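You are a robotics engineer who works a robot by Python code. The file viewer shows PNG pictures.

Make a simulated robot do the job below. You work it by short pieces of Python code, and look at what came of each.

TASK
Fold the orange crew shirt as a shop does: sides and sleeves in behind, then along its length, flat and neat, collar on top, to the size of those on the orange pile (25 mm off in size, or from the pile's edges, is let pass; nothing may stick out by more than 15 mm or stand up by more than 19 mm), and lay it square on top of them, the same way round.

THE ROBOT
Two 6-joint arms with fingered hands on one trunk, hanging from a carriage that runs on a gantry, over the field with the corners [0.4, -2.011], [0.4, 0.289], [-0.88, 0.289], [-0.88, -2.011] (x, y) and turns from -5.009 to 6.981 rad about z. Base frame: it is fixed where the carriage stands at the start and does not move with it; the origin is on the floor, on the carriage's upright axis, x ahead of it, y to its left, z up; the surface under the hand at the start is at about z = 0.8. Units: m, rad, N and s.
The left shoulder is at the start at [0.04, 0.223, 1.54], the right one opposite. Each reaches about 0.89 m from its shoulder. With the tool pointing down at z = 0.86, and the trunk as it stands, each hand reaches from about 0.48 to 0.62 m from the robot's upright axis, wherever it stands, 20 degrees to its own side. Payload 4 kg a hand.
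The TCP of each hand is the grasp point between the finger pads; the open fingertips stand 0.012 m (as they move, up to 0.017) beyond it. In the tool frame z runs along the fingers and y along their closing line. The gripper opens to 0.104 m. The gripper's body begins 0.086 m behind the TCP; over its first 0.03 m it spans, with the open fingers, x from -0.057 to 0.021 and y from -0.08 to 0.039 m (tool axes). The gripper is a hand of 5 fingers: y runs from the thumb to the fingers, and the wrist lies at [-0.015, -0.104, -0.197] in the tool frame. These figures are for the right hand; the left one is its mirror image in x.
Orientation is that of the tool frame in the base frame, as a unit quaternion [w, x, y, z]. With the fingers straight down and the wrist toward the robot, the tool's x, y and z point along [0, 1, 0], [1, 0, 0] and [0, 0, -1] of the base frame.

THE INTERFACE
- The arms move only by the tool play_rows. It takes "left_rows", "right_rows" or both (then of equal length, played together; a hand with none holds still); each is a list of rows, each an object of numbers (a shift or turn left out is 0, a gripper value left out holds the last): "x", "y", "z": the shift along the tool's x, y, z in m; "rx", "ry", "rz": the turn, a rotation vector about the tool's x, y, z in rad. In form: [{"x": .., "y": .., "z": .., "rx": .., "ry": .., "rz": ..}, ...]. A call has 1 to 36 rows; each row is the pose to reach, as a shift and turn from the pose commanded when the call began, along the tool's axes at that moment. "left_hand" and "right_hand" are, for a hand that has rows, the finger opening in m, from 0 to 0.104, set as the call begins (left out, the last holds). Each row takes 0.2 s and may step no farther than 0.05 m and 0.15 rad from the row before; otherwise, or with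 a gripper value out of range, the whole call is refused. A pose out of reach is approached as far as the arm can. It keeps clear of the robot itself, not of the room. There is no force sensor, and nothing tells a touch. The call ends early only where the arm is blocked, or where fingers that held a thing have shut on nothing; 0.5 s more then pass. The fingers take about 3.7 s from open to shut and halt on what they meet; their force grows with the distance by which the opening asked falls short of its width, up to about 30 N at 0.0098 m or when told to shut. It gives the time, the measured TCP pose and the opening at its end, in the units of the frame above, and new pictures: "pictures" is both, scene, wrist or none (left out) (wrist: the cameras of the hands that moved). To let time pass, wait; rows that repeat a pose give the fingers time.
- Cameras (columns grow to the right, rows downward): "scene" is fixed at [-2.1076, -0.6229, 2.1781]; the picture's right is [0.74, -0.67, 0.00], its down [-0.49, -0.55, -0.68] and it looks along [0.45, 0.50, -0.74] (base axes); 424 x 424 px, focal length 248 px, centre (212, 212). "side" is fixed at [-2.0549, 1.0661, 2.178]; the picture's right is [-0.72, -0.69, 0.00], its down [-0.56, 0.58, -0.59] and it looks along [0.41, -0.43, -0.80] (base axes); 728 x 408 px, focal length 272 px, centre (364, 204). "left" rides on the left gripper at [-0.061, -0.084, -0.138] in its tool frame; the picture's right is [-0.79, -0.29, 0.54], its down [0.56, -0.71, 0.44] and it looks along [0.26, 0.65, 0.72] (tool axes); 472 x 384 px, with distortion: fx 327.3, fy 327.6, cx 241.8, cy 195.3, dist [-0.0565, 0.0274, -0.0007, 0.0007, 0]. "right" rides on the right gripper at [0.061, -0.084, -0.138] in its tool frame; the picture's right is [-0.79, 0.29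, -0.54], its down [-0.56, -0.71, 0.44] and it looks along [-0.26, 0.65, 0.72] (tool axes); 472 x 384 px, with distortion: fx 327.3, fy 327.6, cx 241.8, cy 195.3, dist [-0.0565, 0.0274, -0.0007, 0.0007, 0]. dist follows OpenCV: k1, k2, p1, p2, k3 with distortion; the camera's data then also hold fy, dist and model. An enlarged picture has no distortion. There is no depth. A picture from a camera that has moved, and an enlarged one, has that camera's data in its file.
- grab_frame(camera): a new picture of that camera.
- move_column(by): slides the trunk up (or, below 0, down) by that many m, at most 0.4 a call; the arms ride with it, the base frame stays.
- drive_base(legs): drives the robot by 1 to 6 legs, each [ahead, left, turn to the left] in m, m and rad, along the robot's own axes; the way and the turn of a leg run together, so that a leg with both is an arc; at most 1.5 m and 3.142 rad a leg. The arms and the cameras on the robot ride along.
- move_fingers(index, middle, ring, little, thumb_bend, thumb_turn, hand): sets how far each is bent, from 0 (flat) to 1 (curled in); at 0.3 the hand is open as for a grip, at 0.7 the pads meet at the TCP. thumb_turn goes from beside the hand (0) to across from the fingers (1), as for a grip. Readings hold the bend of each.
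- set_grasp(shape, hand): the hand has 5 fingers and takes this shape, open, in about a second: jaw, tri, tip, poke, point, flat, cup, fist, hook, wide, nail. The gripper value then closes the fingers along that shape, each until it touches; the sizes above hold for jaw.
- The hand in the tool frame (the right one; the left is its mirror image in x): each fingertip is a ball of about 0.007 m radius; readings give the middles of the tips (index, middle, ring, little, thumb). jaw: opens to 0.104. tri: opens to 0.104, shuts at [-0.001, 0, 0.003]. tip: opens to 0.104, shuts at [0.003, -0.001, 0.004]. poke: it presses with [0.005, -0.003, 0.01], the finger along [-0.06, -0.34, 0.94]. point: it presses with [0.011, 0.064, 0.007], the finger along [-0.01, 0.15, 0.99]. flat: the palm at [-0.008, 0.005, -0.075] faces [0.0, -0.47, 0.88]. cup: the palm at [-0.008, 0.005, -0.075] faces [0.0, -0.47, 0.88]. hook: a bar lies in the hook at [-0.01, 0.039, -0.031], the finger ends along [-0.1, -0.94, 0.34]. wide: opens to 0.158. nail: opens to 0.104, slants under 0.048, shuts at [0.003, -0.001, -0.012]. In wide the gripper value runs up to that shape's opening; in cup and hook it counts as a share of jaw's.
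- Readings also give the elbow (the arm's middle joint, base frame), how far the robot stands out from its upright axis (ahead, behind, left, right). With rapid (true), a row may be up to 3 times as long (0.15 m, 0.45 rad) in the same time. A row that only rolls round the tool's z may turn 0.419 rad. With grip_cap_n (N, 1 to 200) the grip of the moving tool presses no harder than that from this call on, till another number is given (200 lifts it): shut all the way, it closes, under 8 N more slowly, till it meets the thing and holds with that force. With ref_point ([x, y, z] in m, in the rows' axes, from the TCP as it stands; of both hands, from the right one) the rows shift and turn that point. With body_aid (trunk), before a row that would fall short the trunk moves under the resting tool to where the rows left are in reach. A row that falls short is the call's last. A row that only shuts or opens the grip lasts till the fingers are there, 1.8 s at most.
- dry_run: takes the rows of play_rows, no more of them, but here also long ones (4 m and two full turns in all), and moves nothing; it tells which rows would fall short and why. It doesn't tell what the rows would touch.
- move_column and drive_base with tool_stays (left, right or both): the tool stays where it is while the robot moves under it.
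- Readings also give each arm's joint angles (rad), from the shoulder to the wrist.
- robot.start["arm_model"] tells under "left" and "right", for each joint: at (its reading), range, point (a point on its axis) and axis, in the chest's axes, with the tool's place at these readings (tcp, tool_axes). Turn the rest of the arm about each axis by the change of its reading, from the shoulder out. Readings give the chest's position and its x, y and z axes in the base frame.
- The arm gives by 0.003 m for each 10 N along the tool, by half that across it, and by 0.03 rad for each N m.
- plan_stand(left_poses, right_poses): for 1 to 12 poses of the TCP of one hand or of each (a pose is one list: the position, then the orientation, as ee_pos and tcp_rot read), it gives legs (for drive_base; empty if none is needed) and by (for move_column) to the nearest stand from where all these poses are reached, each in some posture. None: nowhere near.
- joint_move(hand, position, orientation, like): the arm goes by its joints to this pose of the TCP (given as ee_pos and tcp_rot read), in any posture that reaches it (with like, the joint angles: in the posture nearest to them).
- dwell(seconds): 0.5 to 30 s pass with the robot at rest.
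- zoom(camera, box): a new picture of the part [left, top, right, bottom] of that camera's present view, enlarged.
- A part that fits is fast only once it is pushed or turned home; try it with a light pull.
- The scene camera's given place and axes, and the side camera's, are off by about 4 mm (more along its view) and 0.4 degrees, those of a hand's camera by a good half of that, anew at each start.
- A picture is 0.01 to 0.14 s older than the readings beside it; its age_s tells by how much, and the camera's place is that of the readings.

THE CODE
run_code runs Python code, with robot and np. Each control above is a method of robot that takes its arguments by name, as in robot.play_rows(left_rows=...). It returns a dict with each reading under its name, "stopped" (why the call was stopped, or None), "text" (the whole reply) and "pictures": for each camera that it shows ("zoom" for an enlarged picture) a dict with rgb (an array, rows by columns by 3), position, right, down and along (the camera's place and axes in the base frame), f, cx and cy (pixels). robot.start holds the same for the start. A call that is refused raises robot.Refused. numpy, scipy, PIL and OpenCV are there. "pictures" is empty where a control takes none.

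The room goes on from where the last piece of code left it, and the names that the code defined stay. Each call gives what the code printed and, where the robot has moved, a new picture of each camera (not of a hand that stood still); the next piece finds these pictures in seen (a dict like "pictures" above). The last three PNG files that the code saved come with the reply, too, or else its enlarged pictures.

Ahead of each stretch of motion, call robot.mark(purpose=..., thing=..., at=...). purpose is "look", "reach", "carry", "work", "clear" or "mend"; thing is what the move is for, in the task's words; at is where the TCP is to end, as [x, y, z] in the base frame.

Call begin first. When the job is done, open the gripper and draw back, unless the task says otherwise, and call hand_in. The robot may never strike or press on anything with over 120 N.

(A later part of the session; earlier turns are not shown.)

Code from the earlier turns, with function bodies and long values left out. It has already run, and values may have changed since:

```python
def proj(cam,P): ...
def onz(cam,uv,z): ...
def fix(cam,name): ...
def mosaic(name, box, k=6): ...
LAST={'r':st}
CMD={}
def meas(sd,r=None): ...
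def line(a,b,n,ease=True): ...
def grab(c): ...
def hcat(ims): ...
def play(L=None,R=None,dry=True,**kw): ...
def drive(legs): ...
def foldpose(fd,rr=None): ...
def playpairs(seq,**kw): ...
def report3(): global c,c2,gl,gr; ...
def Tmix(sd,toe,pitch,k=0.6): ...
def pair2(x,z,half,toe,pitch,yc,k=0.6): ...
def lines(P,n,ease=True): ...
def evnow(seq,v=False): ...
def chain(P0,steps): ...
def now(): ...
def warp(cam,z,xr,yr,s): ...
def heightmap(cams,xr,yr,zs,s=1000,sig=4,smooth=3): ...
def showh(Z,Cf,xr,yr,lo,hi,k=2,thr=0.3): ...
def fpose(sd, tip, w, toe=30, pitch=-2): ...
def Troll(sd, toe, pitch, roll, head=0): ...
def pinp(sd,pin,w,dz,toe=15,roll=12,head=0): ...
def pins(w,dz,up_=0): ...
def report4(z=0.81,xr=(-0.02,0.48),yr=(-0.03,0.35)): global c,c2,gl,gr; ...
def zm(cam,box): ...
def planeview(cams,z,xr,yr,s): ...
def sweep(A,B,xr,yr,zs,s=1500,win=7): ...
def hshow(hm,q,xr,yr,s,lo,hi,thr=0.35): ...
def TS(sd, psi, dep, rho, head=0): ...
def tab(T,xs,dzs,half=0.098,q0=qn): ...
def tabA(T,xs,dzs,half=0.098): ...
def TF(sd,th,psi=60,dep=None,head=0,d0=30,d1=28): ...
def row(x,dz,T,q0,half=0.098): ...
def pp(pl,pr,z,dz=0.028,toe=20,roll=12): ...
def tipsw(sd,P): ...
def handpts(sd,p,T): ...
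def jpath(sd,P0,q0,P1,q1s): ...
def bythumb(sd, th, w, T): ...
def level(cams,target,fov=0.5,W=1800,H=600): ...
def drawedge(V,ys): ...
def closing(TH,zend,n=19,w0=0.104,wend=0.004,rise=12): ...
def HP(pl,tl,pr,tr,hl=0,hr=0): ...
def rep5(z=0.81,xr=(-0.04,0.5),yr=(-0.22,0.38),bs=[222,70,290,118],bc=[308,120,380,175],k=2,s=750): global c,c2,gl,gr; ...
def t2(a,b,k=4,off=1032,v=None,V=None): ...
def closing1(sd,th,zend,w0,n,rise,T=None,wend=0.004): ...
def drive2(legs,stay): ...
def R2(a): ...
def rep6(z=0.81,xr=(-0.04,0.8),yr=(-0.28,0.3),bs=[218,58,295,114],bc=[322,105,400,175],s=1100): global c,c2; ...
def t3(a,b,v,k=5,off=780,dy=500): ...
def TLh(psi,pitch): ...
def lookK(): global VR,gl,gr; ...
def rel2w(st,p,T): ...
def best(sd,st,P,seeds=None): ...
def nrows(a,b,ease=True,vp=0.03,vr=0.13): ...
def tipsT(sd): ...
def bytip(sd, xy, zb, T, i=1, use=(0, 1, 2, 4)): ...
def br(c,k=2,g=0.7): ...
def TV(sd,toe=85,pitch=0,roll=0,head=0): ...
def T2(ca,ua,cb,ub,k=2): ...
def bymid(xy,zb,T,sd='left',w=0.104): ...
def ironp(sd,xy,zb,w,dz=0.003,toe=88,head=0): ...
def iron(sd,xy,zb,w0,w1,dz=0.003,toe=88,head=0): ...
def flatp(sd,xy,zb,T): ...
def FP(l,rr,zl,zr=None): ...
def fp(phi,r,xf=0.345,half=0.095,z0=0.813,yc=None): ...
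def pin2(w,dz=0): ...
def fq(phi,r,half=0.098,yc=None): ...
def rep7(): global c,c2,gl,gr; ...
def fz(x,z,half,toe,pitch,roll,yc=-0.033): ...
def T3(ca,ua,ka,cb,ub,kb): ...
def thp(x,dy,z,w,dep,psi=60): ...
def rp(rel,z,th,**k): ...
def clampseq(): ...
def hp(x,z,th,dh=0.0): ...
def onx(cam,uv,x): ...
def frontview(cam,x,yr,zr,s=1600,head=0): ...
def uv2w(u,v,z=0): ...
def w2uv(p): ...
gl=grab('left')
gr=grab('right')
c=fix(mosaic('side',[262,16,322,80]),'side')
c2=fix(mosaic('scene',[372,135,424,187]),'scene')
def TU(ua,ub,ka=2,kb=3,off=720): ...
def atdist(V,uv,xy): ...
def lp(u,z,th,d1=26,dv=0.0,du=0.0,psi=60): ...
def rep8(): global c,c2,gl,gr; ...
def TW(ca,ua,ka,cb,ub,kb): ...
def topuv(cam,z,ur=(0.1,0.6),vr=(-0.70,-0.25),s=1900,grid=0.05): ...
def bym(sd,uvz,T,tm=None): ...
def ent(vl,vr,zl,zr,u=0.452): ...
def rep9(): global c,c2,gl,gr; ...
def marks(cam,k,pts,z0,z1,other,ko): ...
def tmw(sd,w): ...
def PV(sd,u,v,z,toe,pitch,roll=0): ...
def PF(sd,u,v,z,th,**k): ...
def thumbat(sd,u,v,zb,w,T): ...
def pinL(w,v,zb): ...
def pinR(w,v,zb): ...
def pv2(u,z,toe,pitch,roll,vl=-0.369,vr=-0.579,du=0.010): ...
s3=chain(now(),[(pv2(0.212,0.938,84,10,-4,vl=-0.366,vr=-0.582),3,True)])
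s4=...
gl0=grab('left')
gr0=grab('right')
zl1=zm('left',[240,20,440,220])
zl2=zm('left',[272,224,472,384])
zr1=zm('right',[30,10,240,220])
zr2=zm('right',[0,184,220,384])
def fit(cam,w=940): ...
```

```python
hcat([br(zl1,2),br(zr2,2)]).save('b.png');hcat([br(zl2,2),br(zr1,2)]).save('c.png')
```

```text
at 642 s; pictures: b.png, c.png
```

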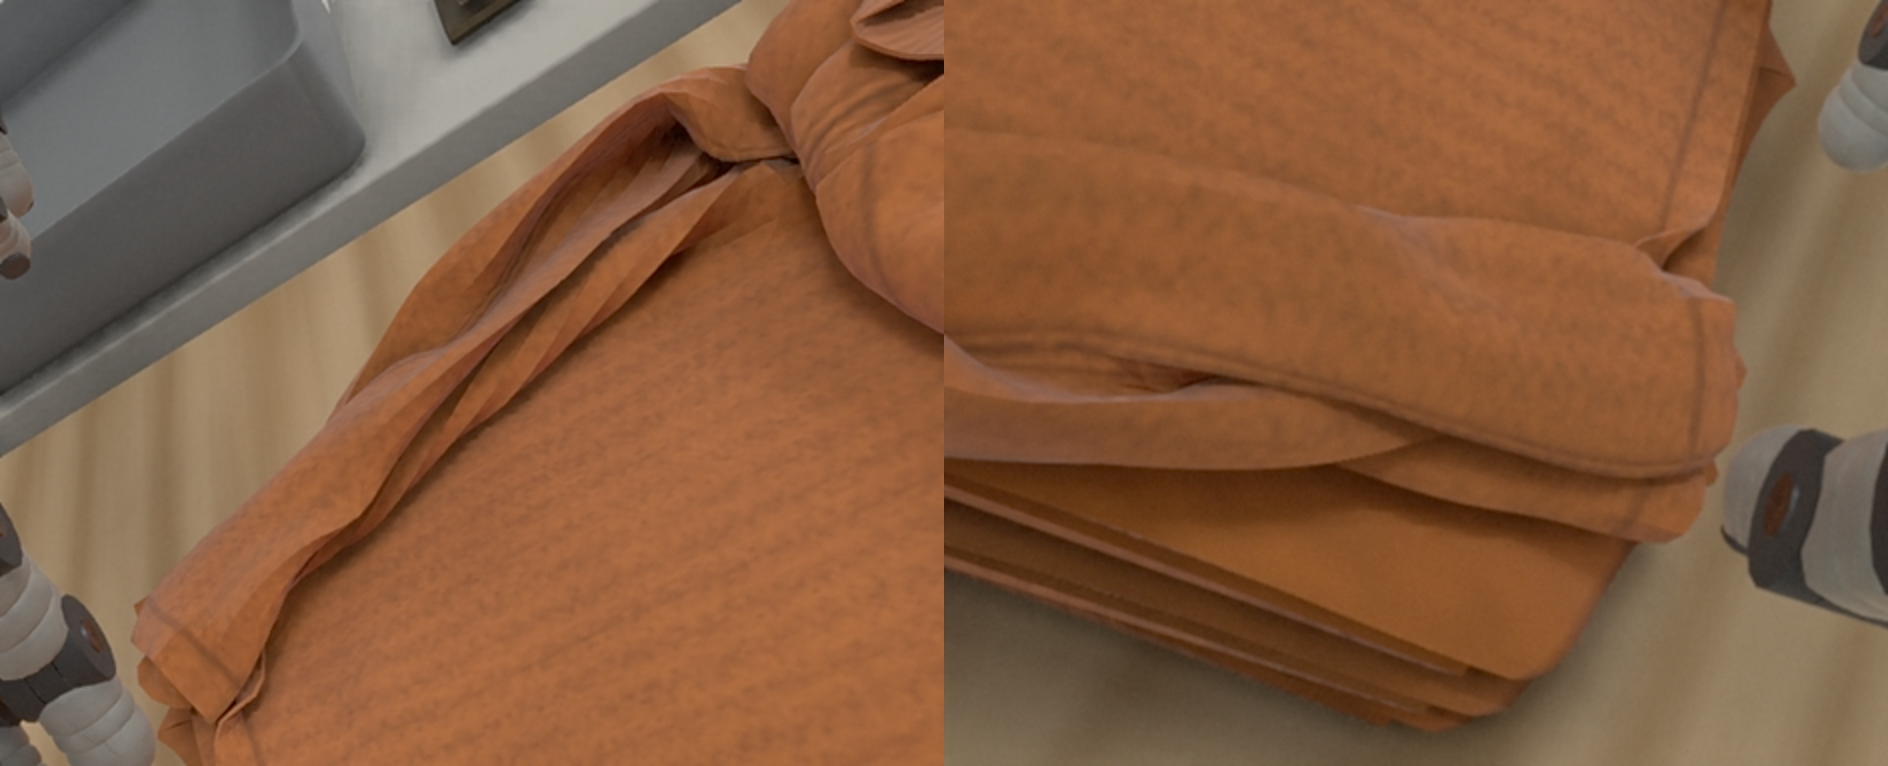

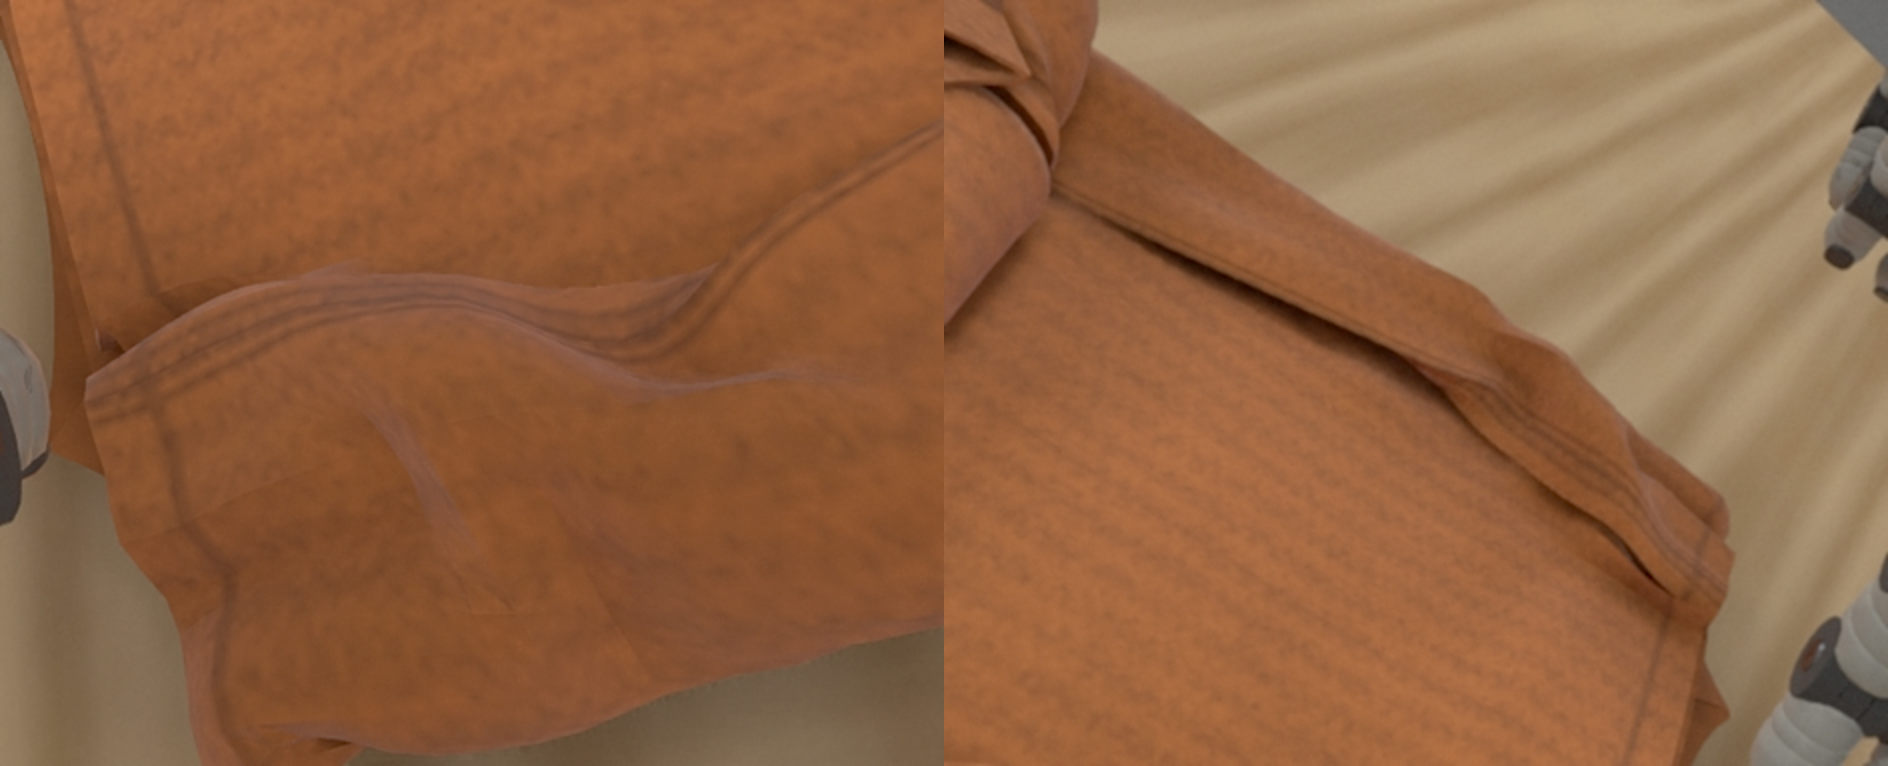

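```python
def segd(p,B):
    B=np.array(B,float);a=B[:-1];d=B[1:]-a;t=np.clip(((p-a)*d).sum(1)/(d*d).sum(1),0,1);return np.linalg.norm(a+t[:,None]*d-p,axis=1).min()
def curve(ca,A,ka,cb,B,kb,zr=(0.84,0.96)):
    out=[]
    for a in A:
        best=None
        for z in np.arange(zr[0],zr[1],0.0005):
            p=onz(ca,np.array(a)/ka,z);uv,_=proj(cb,p);d=segd(np.array(uv)*kb,B)
            if best is None or d<best[0]:best=(d,p)
        out.append(w2uv(best[1]));print(a,w2uv(best[1]).round(4),round(best[0],1))
    return np.array(out)
SL=curve(zl2,[(88,402),(155,385),(280,318),(420,292),(540,315),(620,348),(690,320),(760,240),(850,185),(938,132)],2,zr1,[(783,598),(756,567),(700,508),(616,440),(550,395),(486,368),(400,325),(300,275),(200,228),(116,185)],2)
print(TW(zl2,(155,385),2,zr1,(756,567),2), TW(zl2,(153,290),2,zr1,(728,600),2))
```

```text
(88, 402) [ 0.4897 -0.3856  0.878 ] 0.6
(155, 385) [ 0.475  -0.3822  0.88  ] 0.2
(280, 318) [ 0.4471 -0.3808  0.886 ] 0.3
(420, 292) [ 0.4238 -0.3756  0.885 ] 0.2
(540, 315) [ 0.4092 -0.3671  0.8795] 0.5
(620, 348) [ 0.4014 -0.3599  0.8745] 0.2
(690, 320) [ 0.3905 -0.3601  0.874 ] 0.3
(760, 240) [ 0.3761 -0.3665  0.8755] 0.7
(850, 185) [ 0.3615 -0.3693  0.8745] 0.1
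(938, 132) [ 0.3477 -0.3717  0.874 ] 0.1
(array([ 0.4778, -0.3833,  0.8787]), array([0.002, 0.002])) (array([ 0.4735, -0.4023,  0.8755]), array([0.0012, 0.0012]))
at 642 s; pictures: none, as the robot has not moved
```

```python
print('seam vs crest');SR=curve(zr2,[(778,455),(751,468),(680,467),(560,443),(440,413),(300,380),(180,345),(100,333),(2,335)],2,zl1,[(133,635),(160,590),(200,545),(290,460),(340,405),(440,350),(480,315),(520,240),(600,150)],2)
print('inner fold');curve(zr2,[(785,303),(722,272),(690,243),(500,220),(420,207),(250,170),(2,128)],2,zl1,[(218,722),(250,685),(290,580),(375,510),(400,450),(480,350),(560,280),(640,215),(740,165)],2)
print('outer edge');
for p in [(730,540),(560,510),(400,465),(200,470),(2,458),(2,350),(150,400),(270,385)]:
    print(p,[w2uv(onz(zr2,np.array(p)/2,z)).round(3) for z in (0.865,0.875,0.885)])
print(TW(zl1,(218,722),2,zr2,(785,303),2))
hcat([marks(zr2,2,[(751,468),(440,413),(100,333),(2,350)],0.86,0.915,zl1,2),marks(zr2,2,[(751,468),(440,413),(100,333),(2,350)],0.86,0.915,c2,3)]).save('a.png')
```

```text
seam vs crest
(778, 455) [ 0.5065 -0.5596  0.8775] 6.2
(751, 468) [ 0.5013 -0.5643  0.8755] 0.1
(680, 467) [ 0.4829 -0.5725  0.8785] 0.4
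(560, 443) [ 0.4548 -0.5795  0.881 ] 0.2
(440, 413) [ 0.4294 -0.5844  0.883 ] 0.1
(300, 380) [ 0.4034 -0.5897  0.8845] 0.0
(180, 345) [ 0.3828 -0.5908  0.8815] 0.7
(100, 333) [ 0.3707 -0.5933  0.8795] 0.2
(2, 335) [ 0.3584 -0.5992  0.8785] 0.5
inner fold
(785, 303) [ 0.5023 -0.5158  0.871 ] 51.6
(722, 272) [ 0.4842 -0.5137  0.8675] 0.5
(690, 243) [ 0.4717 -0.5139  0.8725] 0.8
(500, 220) [ 0.4245 -0.5385  0.8815] 0.1
(420, 207) [ 0.4079 -0.5456  0.8835] 0.2
(250, 170) [ 0.3764 -0.5593  0.891 ] 0.5
(2, 128) [ 0.3396 -0.572   0.8905] 0.6
outer edge
(730, 540) [array([ 0.505, -0.577,  0.865]), array([ 0.501, -0.582,  0.875]), array([ 0.496, -0.586,  0.885])]
(560, 510) [array([ 0.464, -0.585,  0.865]), array([ 0.461, -0.59 ,  0.875]), array([ 0.458, -0.594,  0.885])]
(400, 465) [array([ 0.43 , -0.589,  0.865]), array([ 0.428, -0.593,  0.875]), array([ 0.426, -0.597,  0.885])]
(200, 470) [array([ 0.397, -0.603,  0.865]), array([ 0.397, -0.607,  0.875]), array([ 0.396, -0.61 ,  0.885])]
(2, 458) [array([ 0.369, -0.613,  0.865]), array([ 0.369, -0.616,  0.875]), array([ 0.37 , -0.619,  0.885])]
(2, 350) [array([ 0.358, -0.596,  0.865]), array([ 0.359, -0.6  ,  0.875]), array([ 0.36 , -0.604,  0.885])]
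(150, 400) [array([ 0.383, -0.595,  0.865]), array([ 0.383, -0.599,  0.875]), array([ 0.384, -0.603,  0.885])]
(270, 385) [array([ 0.401, -0.584,  0.865]), array([ 0.4  , -0.588,  0.875]), array([ 0.399, -0.593,  0.885])]
(array([ 0.495 , -0.5158,  0.8677]), array([0.008, 0.008]))
at 642 s; pictures: a.png
```

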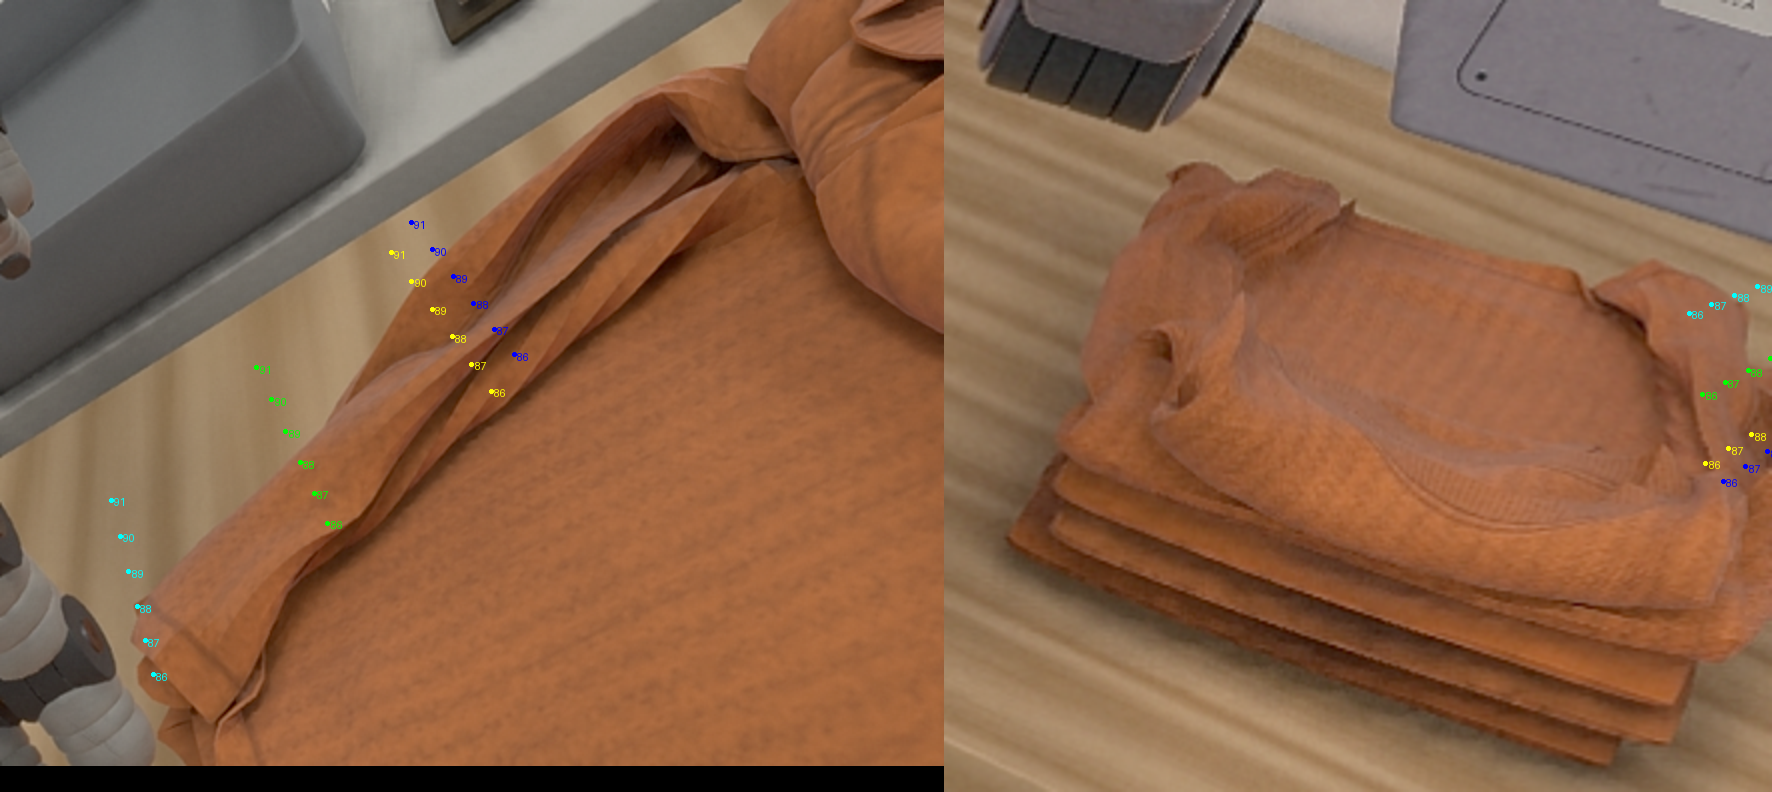

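```python
def tipuv(sd):return np.array([w2uv(t) for t in tipsT(sd)]).round(4)
def one(sd,steps):
    out=[];cur=CMD[sd]
    for P,n,e in steps:out+=line(cur,P,n,e);cur=P
    return out
def ev1(sd,S):
    o='right' if sd=='left' else 'left'
    return evnow([(s_,CMD[o]) if sd=='left' else (CMD[o],s_) for s_ in S])
def p1(sd,S,w=None,**k):
    if w is not None:k['lh' if sd=='left' else 'rh']=w
    return play(**{'L' if sd=='left' else 'R':S},**k)
print(tipuv('left'),w2uv(CMD['left'][0]))
PL=PV('left',0.452,-0.381,0.8835,88,3,-4)
S=one('left',[(PV('left',0.452,-0.380,0.925,88,3,-4),4,False),(PV('left',0.452,-0.381,0.895,88,3,-4),3,True)])
ev1('left',S+[PL])
robot.mark(purpose='mend',thing='orange crew shirt: left lower flap',at=[float(x) for x in PL[0]])
r=p1('left',S,0.036)
print(tipuv('left'))
gl=grab('left');gr=grab('right');zr1=zm('right',[60,40,260,240]);zl2=zm('left',[180,170,400,360])
hcat([br(zl2,2),br(zr1,2)]).save('a.png')
```

```text
[[-0.0028  0.0279  0.0038]
 [ 0.0147  0.0254  0.0037]
 [ 0.0325  0.0225 -0.0001]
 [ 0.0527  0.0186 -0.0131]
 [-0.004  -0.0271  0.0016]] [ 0.4496 -0.353   1.    ]
Traceback (most recent call last):
  File "code32", line 13, in evalpair
    return (max(o[0] for o in oL+oR),min(o[1] for o in oL+oR),min(o[2] for o in oL+oR),min(clear(a[3],b[3]) for a,b in zip(oL,oR))),oL,oR
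                                                                                       ~~~^^^^^^^^^^^^^^^^^^^^^^^^^^^^^^^^^^^^^^^^
  File "code32", line 13, in <genexpr>
    return (max(o[0] for o in oL+oR),min(o[1] for o in oL+oR),min(o[2] for o in oL+oR),min(clear(a[3],b[3]) for a,b in zip(oL,oR))),oL,oR
                                                                                           ~~~~~^^^^^^^^^^^
  File "code32", line 10, in clear
    return min(segd(a[0],a[1],b[0],b[1])-a[2]-b[2] for a in caps('left',qL) for b in caps('right',qR))
  File "code32", line 10, in <genexpr>
    return min(segd(a[0],a[1],b[0],b[1])-a[2]-b[2] for a in caps('left',qL) for b in caps('right',qR))
               ~~~~^^^^^^^^^^^^^^^^^^^^^
TypeError: segd() takes 2 positional arguments but 4 were given
at 642 s; pictures: none, as the robot has not moved
```

```python
def segd(p1,q1,p2,q2,n=7):
    s=np.linspace(0,1,n)[:,None];A_=p1+(q1-p1)*s;B_=p2+(q2-p2)*s
    return np.linalg.norm(A_[:,None]-B_[None],axis=-1).min()
def ptseg(p,B):
    B=np.array(B,float);a=B[:-1];d=B[1:]-a;t=np.clip(((p-a)*d).sum(1)/(d*d).sum(1),0,1);return np.linalg.norm(a+t[:,None]*d-p,axis=1).min()
def curve(ca,A,ka,cb,B,kb,zr=(0.84,0.96)):
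    out=[]
    for a in A:
        best=None
        for z in np.arange(zr[0],zr[1],0.0005):
            p=onz(ca,np.array(a)/ka,z);uv,_=proj(cb,p);d=ptseg(np.array(uv)*kb,B)
            if best is None or d<best[0]:best=(d,p)
        out.append(w2uv(best[1]));print(a,w2uv(best[1]).round(4),round(best[0],1))
    return np.array(out)
def tipuv(sd):
    p,T=meas(sd,LAST['r']);return np.array([w2uv(t) for t in p+tipsT(sd)@T.T]).round(4)
def pl1(sd,S,w=None,**k):
    if w is not None:k['lh' if sd=='left' else 'rh']=w
    return play(**{'L' if sd=='left' else 'R':S},**k)
PL=PV('left',0.452,-0.381,0.8835,88,3,-4)
S=one('left',[(PV('left',0.452,-0.380,0.925,88,3,-4),4,False),(PV('left',0.452,-0.381,0.895,88,3,-4),3,True)])
ev1('left',S+[PL])
robot.mark(purpose='mend',thing='orange crew shirt: left lower flap',at=[float(x) for x in PL[0]])
r=pl1('left',S,0.036)
print(tipuv('left'))
gl=grab('left');gr=grab('right');zr1=zm('right',[60,40,260,240]);zl2=zm('left',[180,170,400,360])
hcat([br(zl2,2),br(zr1,2)]).save('a.png')
```

```text
err 0.0000 margin 0.13 sv 0.104 clear 0.107
t 643.9 stopped None chest [-0.0251, -0.4846, 1.3813] base [-0.0274, -0.4853, 0.167]
  left [ 0.5085 -0.3017  0.8941] dev [-0.2 -0.5 -0.9] rot [ 0.005 -0.001  0.002] w 0.0368 bend [0.56, 0.56, 0.56, 0.56, 0.55, 1.0] tipz [0.8838 0.8843 0.8899 0.9049 0.884 ]
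  right [ 0.5513 -0.5136  0.9999] dev [-0.2 -0.5 -0.1] rot [-0.007  0.003  0.004] w 0.0393 bend [0.55, 0.55, 0.55, 0.55, 0.55, 1.0] tipz [0.9938 0.9945 0.9983 1.0109 0.9848]
[[ 0.4449 -0.4071  0.8908]
 [ 0.4626 -0.4062  0.8913]
 [ 0.4804 -0.4053  0.8969]
 [ 0.5005 -0.4059  0.9119]
 [ 0.4514 -0.3555  0.891 ]]
at 644 s; pictures: scene, left, side, a.png
```

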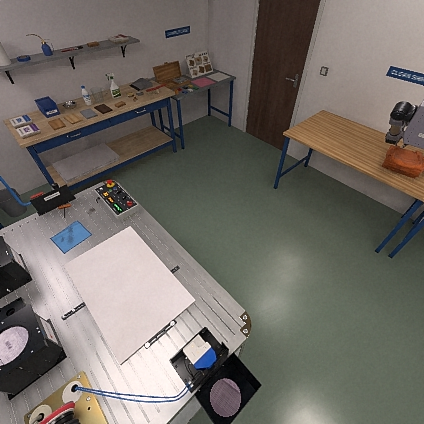

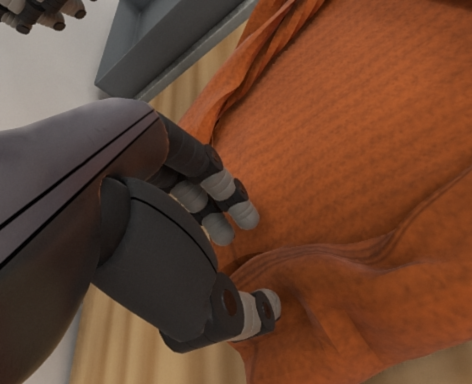

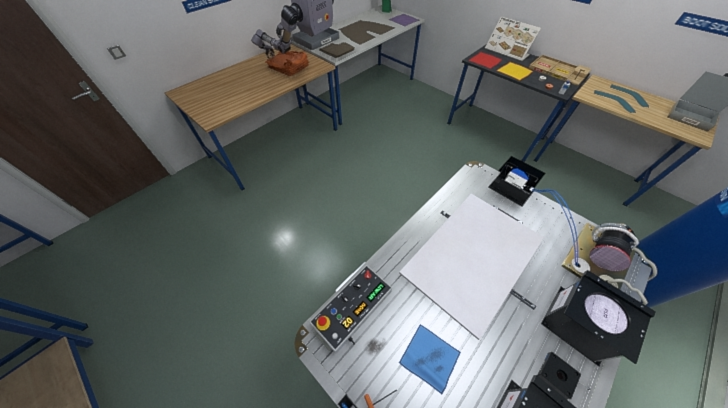

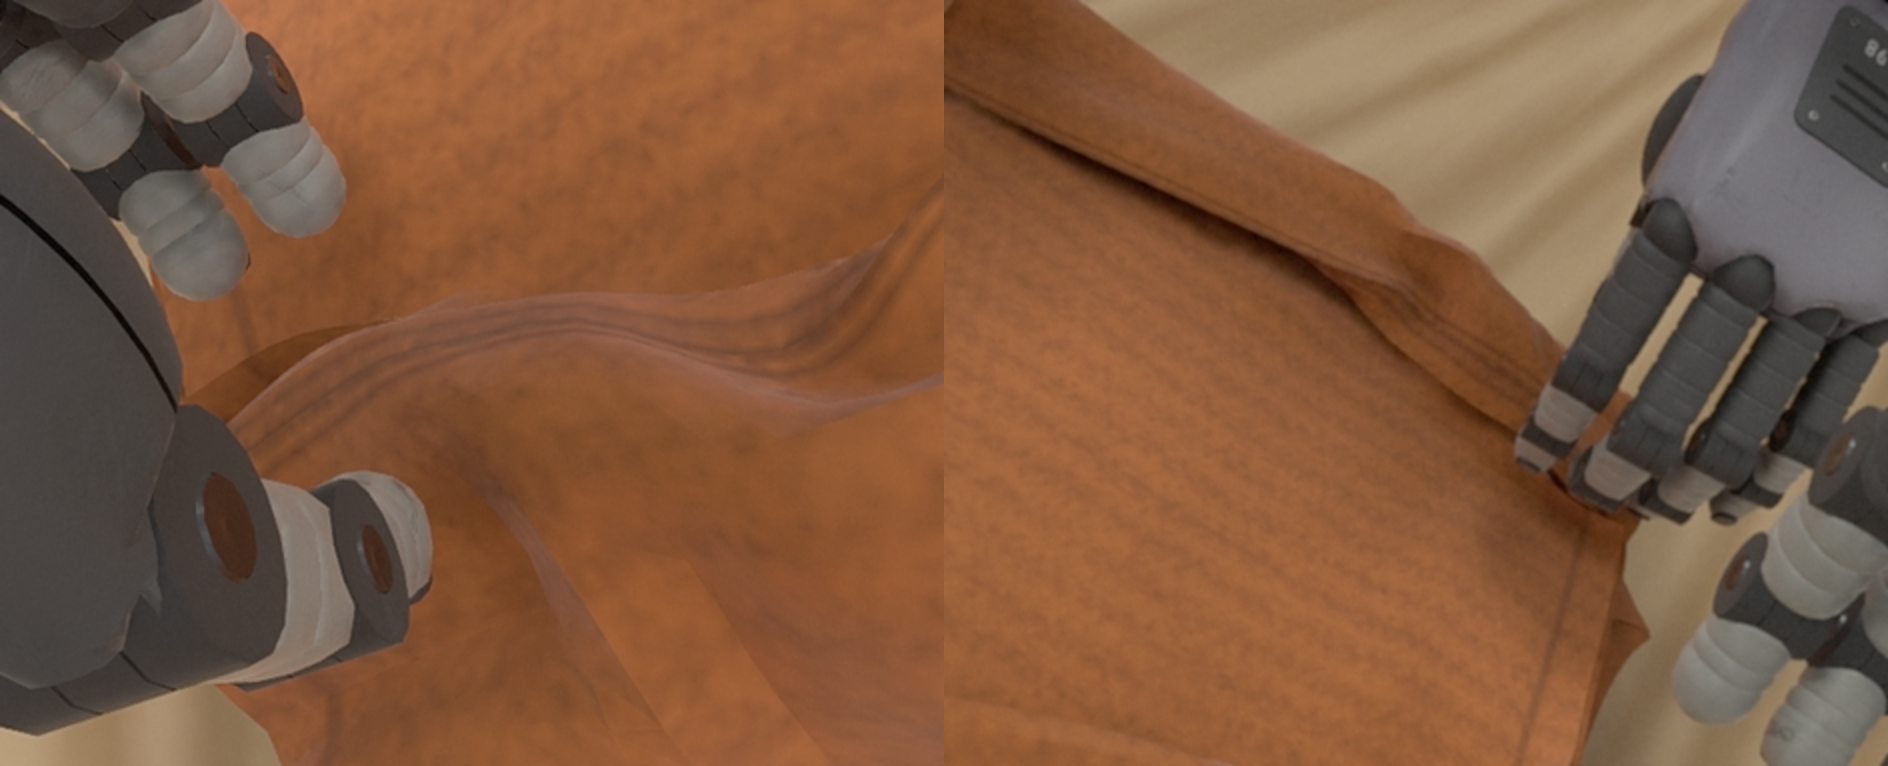

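```python
PL=PV('left',0.450,-0.381,0.8815,88,3,-4)
r=pl1('left',one('left',[(PL,2,True)]))
print(tipuv('left'))
r=pl1('left',[PL]*6,0.0)
S=one('left',[(PV('left',0.455,-0.387,0.91,88,3,-4),4,True)])
r=pl1('left',S)
gl=grab('left');gr=grab('right');zr1=zm('right',[30,10,260,240])
hcat([br(gl,2),br(zr1,2)]).save('a.png')
c=fix(mosaic('side',[258,42,314,80]),'side');c2=fix(mosaic('scene',[378,136,424,180]),'scene');hcat([br(c,3),br(c2,3)]).save('b.png')
```

```text
t 644.9 stopped None chest [-0.0251, -0.4846, 1.3814] base [-0.0274, -0.4853, 0.167]
  left [ 0.5069 -0.3016  0.8807] dev [ 0.2 -0.1 -0.8] rot [ 0.005 -0.001  0.002] w 0.0368 bend [0.56, 0.56, 0.56, 0.56, 0.55, 1.0] tipz [0.8704 0.8709 0.8765 0.8915 0.8706]
  right [ 0.5514 -0.5136  1.    ] dev [-0.1 -0.5  0. ] rot [-0.007  0.003  0.004] w 0.0393 bend [0.55, 0.55, 0.55, 0.55, 0.55, 1.0] tipz [0.9939 0.9946 0.9984 1.011  0.9849]
[[ 0.4433 -0.4068  0.8774]
 [ 0.461  -0.4058  0.8779]
 [ 0.4788 -0.405   0.8835]
 [ 0.4989 -0.4055  0.8985]
 [ 0.4498 -0.3551  0.8776]]
t 647.9 stopped None chest [-0.0251, -0.4846, 1.3814] base [-0.0274, -0.4853, 0.167]
  left [ 0.5069 -0.3017  0.881 ] dev [ 0.2 -0.2 -0.5] rot [ 0.005 -0.001  0.002] w 0.0 bend [0.7, 0.7, 0.72, 0.72, 0.7, 1.0] tipz [0.8702 0.8694 0.8756 0.8887 0.8698]
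  right [ 0.5514 -0.5135  1.    ] dev [-0.1 -0.4  0. ] rot [-0.007  0.003  0.004] w 0.0393 bend [0.55, 0.55, 0.55, 0.55, 0.55, 1.0] tipz [0.9939 0.9946 0.9984 1.011  0.9849]
t 649.1 stopped None chest [-0.0251, -0.4846, 1.3813] base [-0.0274, -0.4853, 0.167]
  left [ 0.5126 -0.3072  0.9098] dev [-0.  -0.6 -0.2] rot [ 0.005 -0.001  0.002] w 0.0 bend [0.7, 0.7, 0.72, 0.72, 0.7, 1.0] tipz [0.899  0.8982 0.9044 0.9175 0.8986]
  right [ 0.5513 -0.5135  1.    ] dev [-0.2 -0.4  0. ] rot [-0.007  0.003  0.004] w 0.0393 bend [0.55, 0.55, 0.55, 0.55, 0.55, 1.0] tipz [0.9939 0.9946 0.9984 1.011  0.9849]
at 650 s; pictures: scene, left, side, a.png, b.png
```

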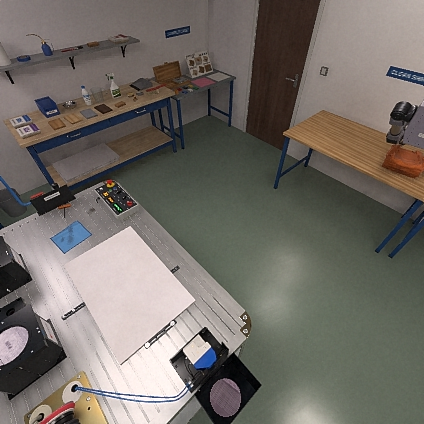

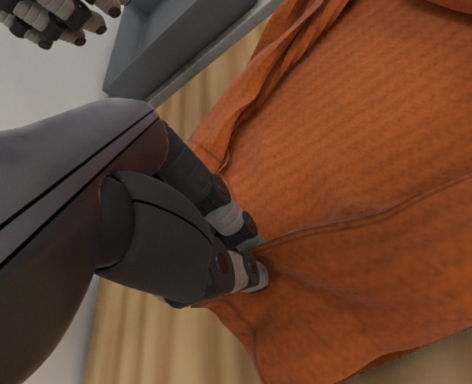

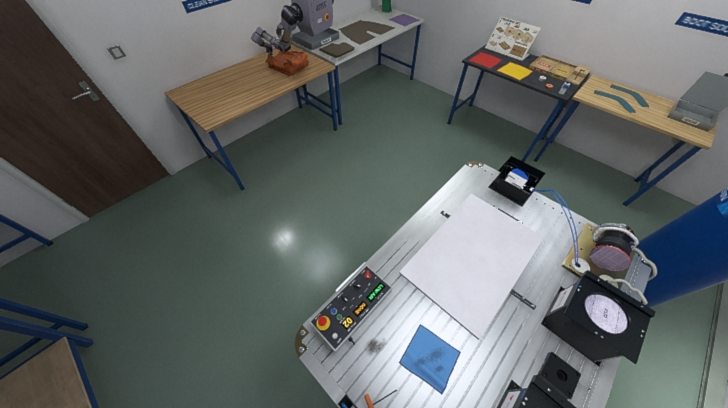

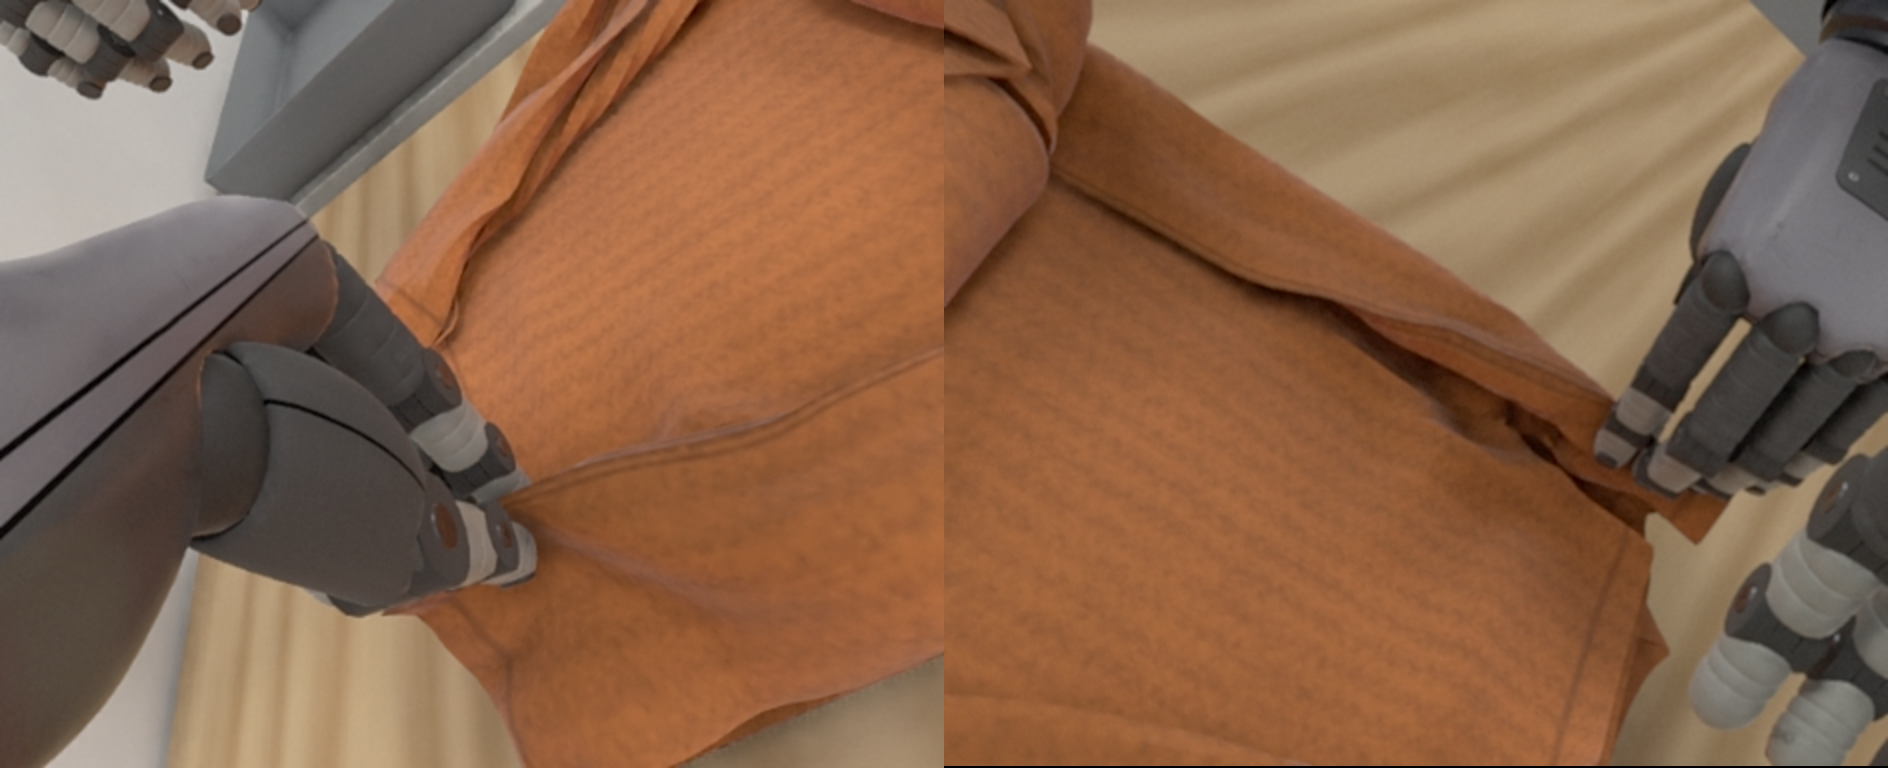

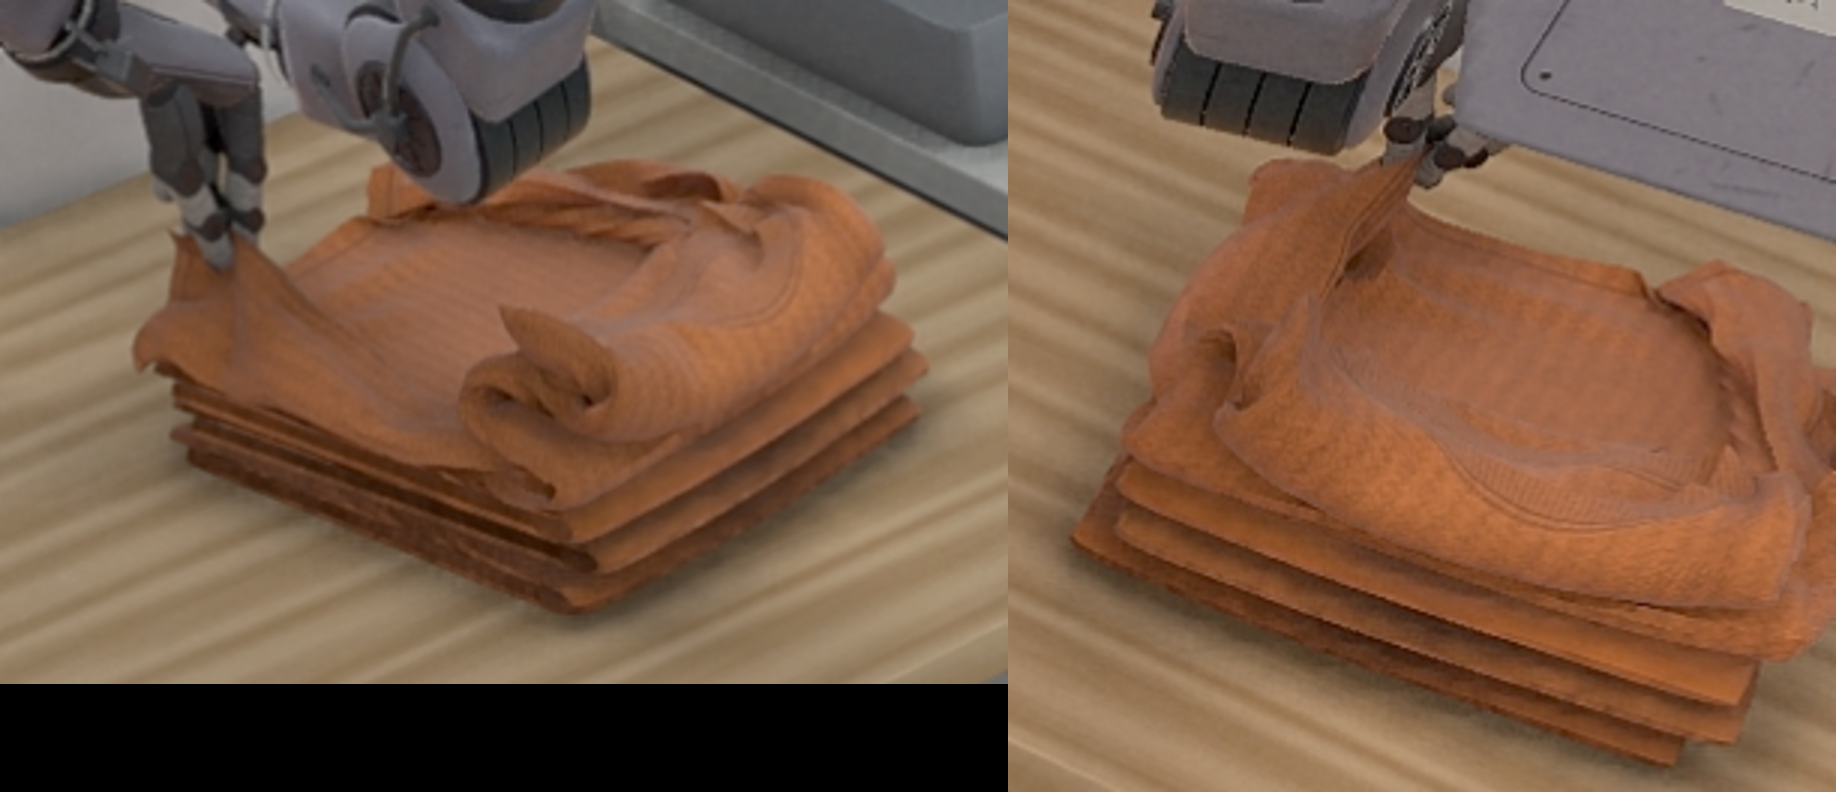

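```python
S=one('left',[(PV('left',0.452,-0.372,0.948,88,3,0),5,True)])
ev1('left',S)
r=pl1('left',S)
def repL():
    global gl,gr,zr1,c,c2
    gl=grab('left');gr=grab('right');zr1=zm('right',[30,10,260,240])
    hcat([br(gl,2),br(zr1,2)]).save('a.png')
    c=fix(mosaic('side',[258,42,314,80]),'side');c2=fix(mosaic('scene',[378,136,424,180]),'scene');hcat([br(c,3),br(c2,3)]).save('b.png')
repL()
```

```text
err 0.0001 margin 0.13 sv 0.112 clear 0.103
t 651.5 stopped None chest [-0.0251, -0.4846, 1.3813] base [-0.0274, -0.4853, 0.167]
  left [ 0.5074 -0.2931  0.9474] dev [ 0.2 -0.8 -0.6] rot [0.006 0.    0.006] w 0.0 bend [0.7, 0.7, 0.72, 0.72, 0.7, 1.0] tipz [0.937  0.9351 0.9402 0.9521 0.9359]
  right [ 0.5513 -0.5136  0.9999] dev [-0.2 -0.5 -0.1] rot [-0.007  0.005  0.004] w 0.0393 bend [0.55, 0.55, 0.55, 0.55, 0.55, 1.0] tipz [0.9938 0.9945 0.9982 1.0108 0.9848]
at 655 s; pictures: scene, left, side, a.png, b.png
```

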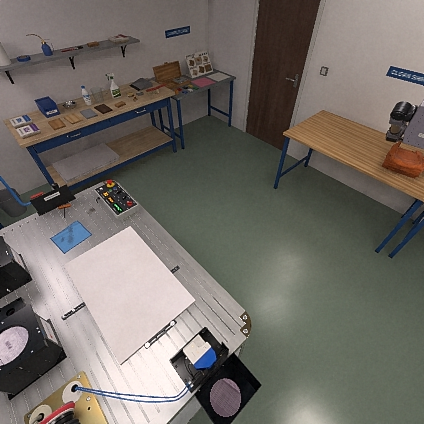

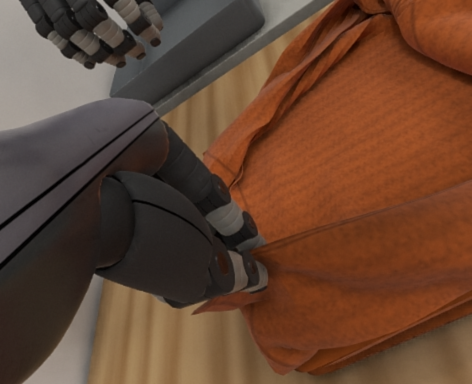

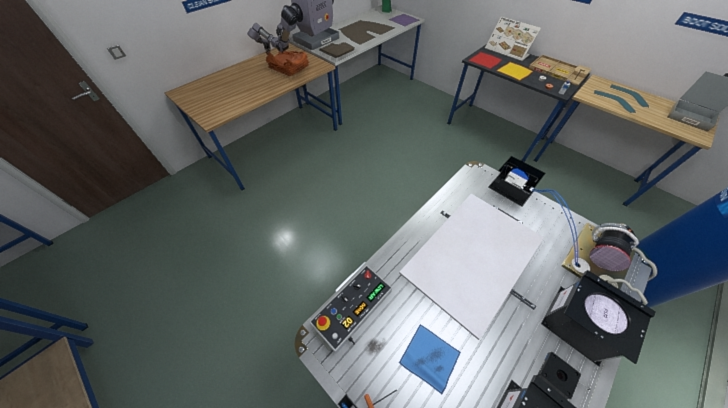

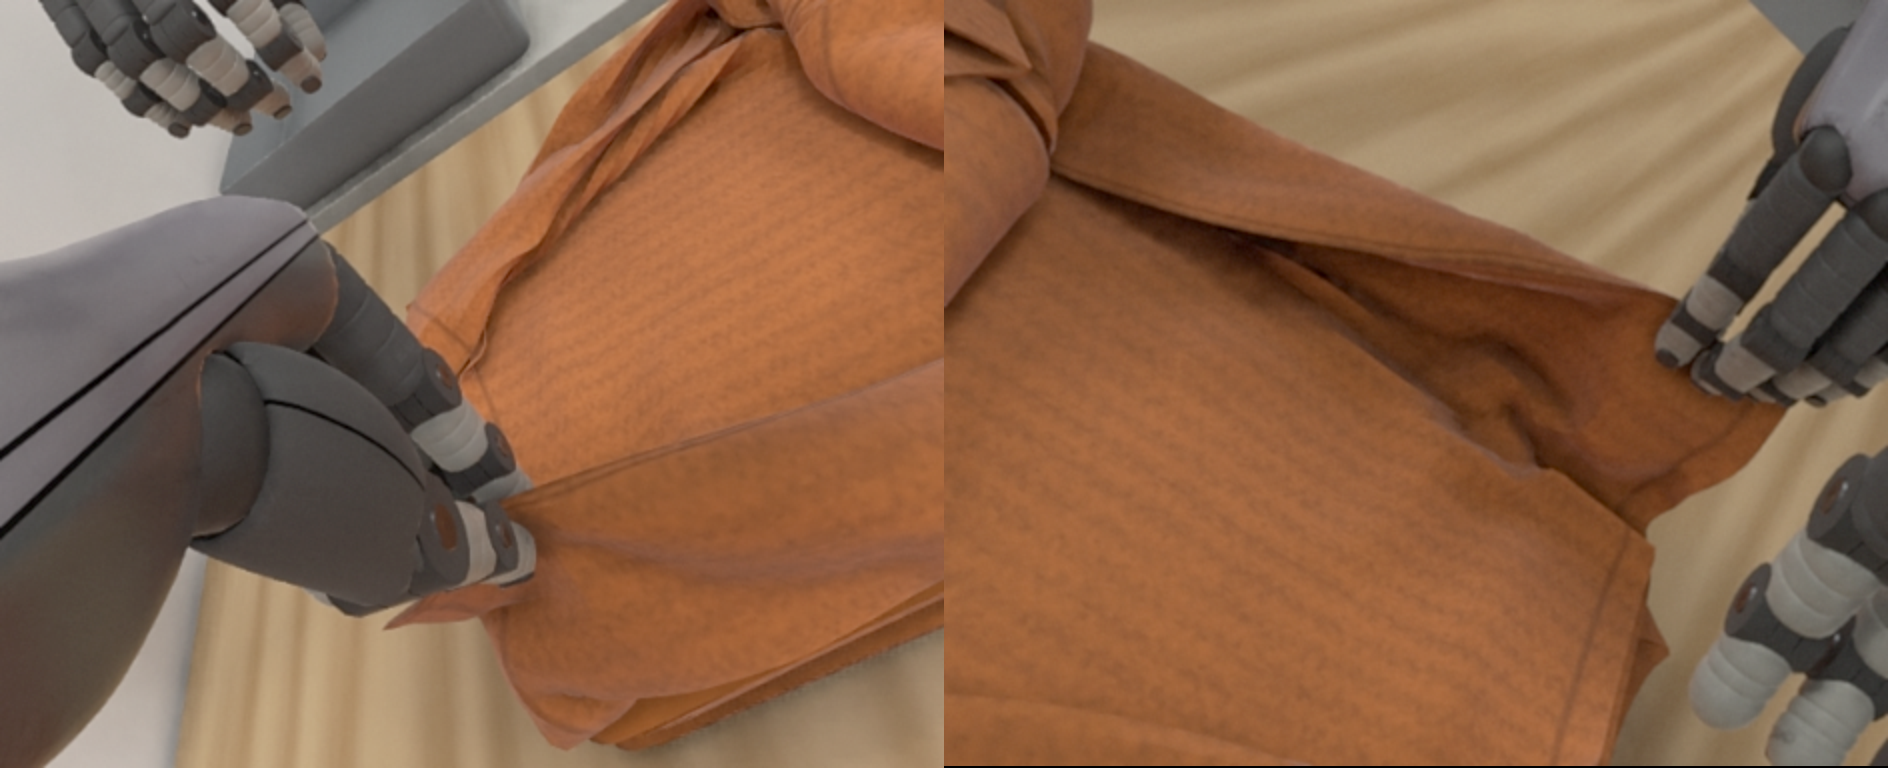

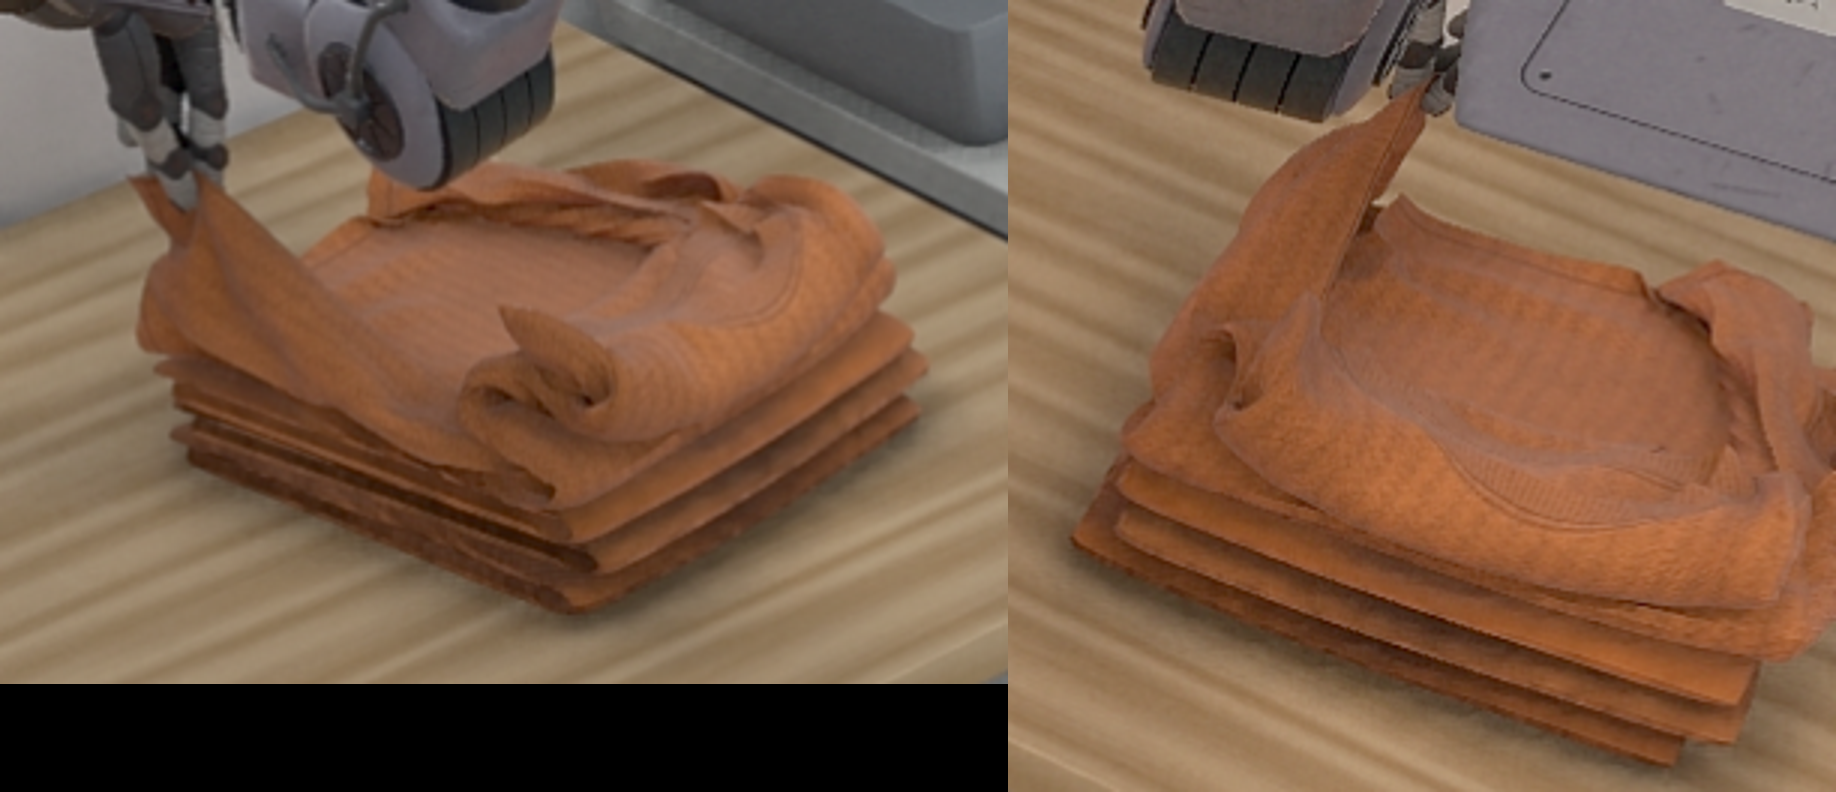

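```python
S=one('left',[(PV('left',0.432,-0.328,0.972,86,6,12),5,True)])
ev1('left',S)
r=pl1('left',S)
repL()
```

```text
err 0.0000 margin 0.08 sv 0.102 clear 0.121
t 660.9 stopped None chest [-0.0251, -0.4847, 1.3813] base [-0.0274, -0.4853, 0.165]
  left [ 0.4806 -0.2532  0.9717] dev [ 0.4 -1.  -0.3] rot [ 0.003  0.003 -0.001] w 0.0 bend [0.7, 0.7, 0.72, 0.72, 0.7, 1.0] tipz [0.963  0.9576 0.9589 0.967  0.9597]
  right [ 0.5514 -0.5138  0.9999] dev [-0.1 -0.7 -0.1] rot [-0.007  0.003  0.004] w 0.0393 bend [0.55, 0.55, 0.55, 0.55, 0.55, 1.0] tipz [0.9938 0.9945 0.9983 1.0109 0.9848]
at 661 s; pictures: scene, left, side, a.png, b.png
```

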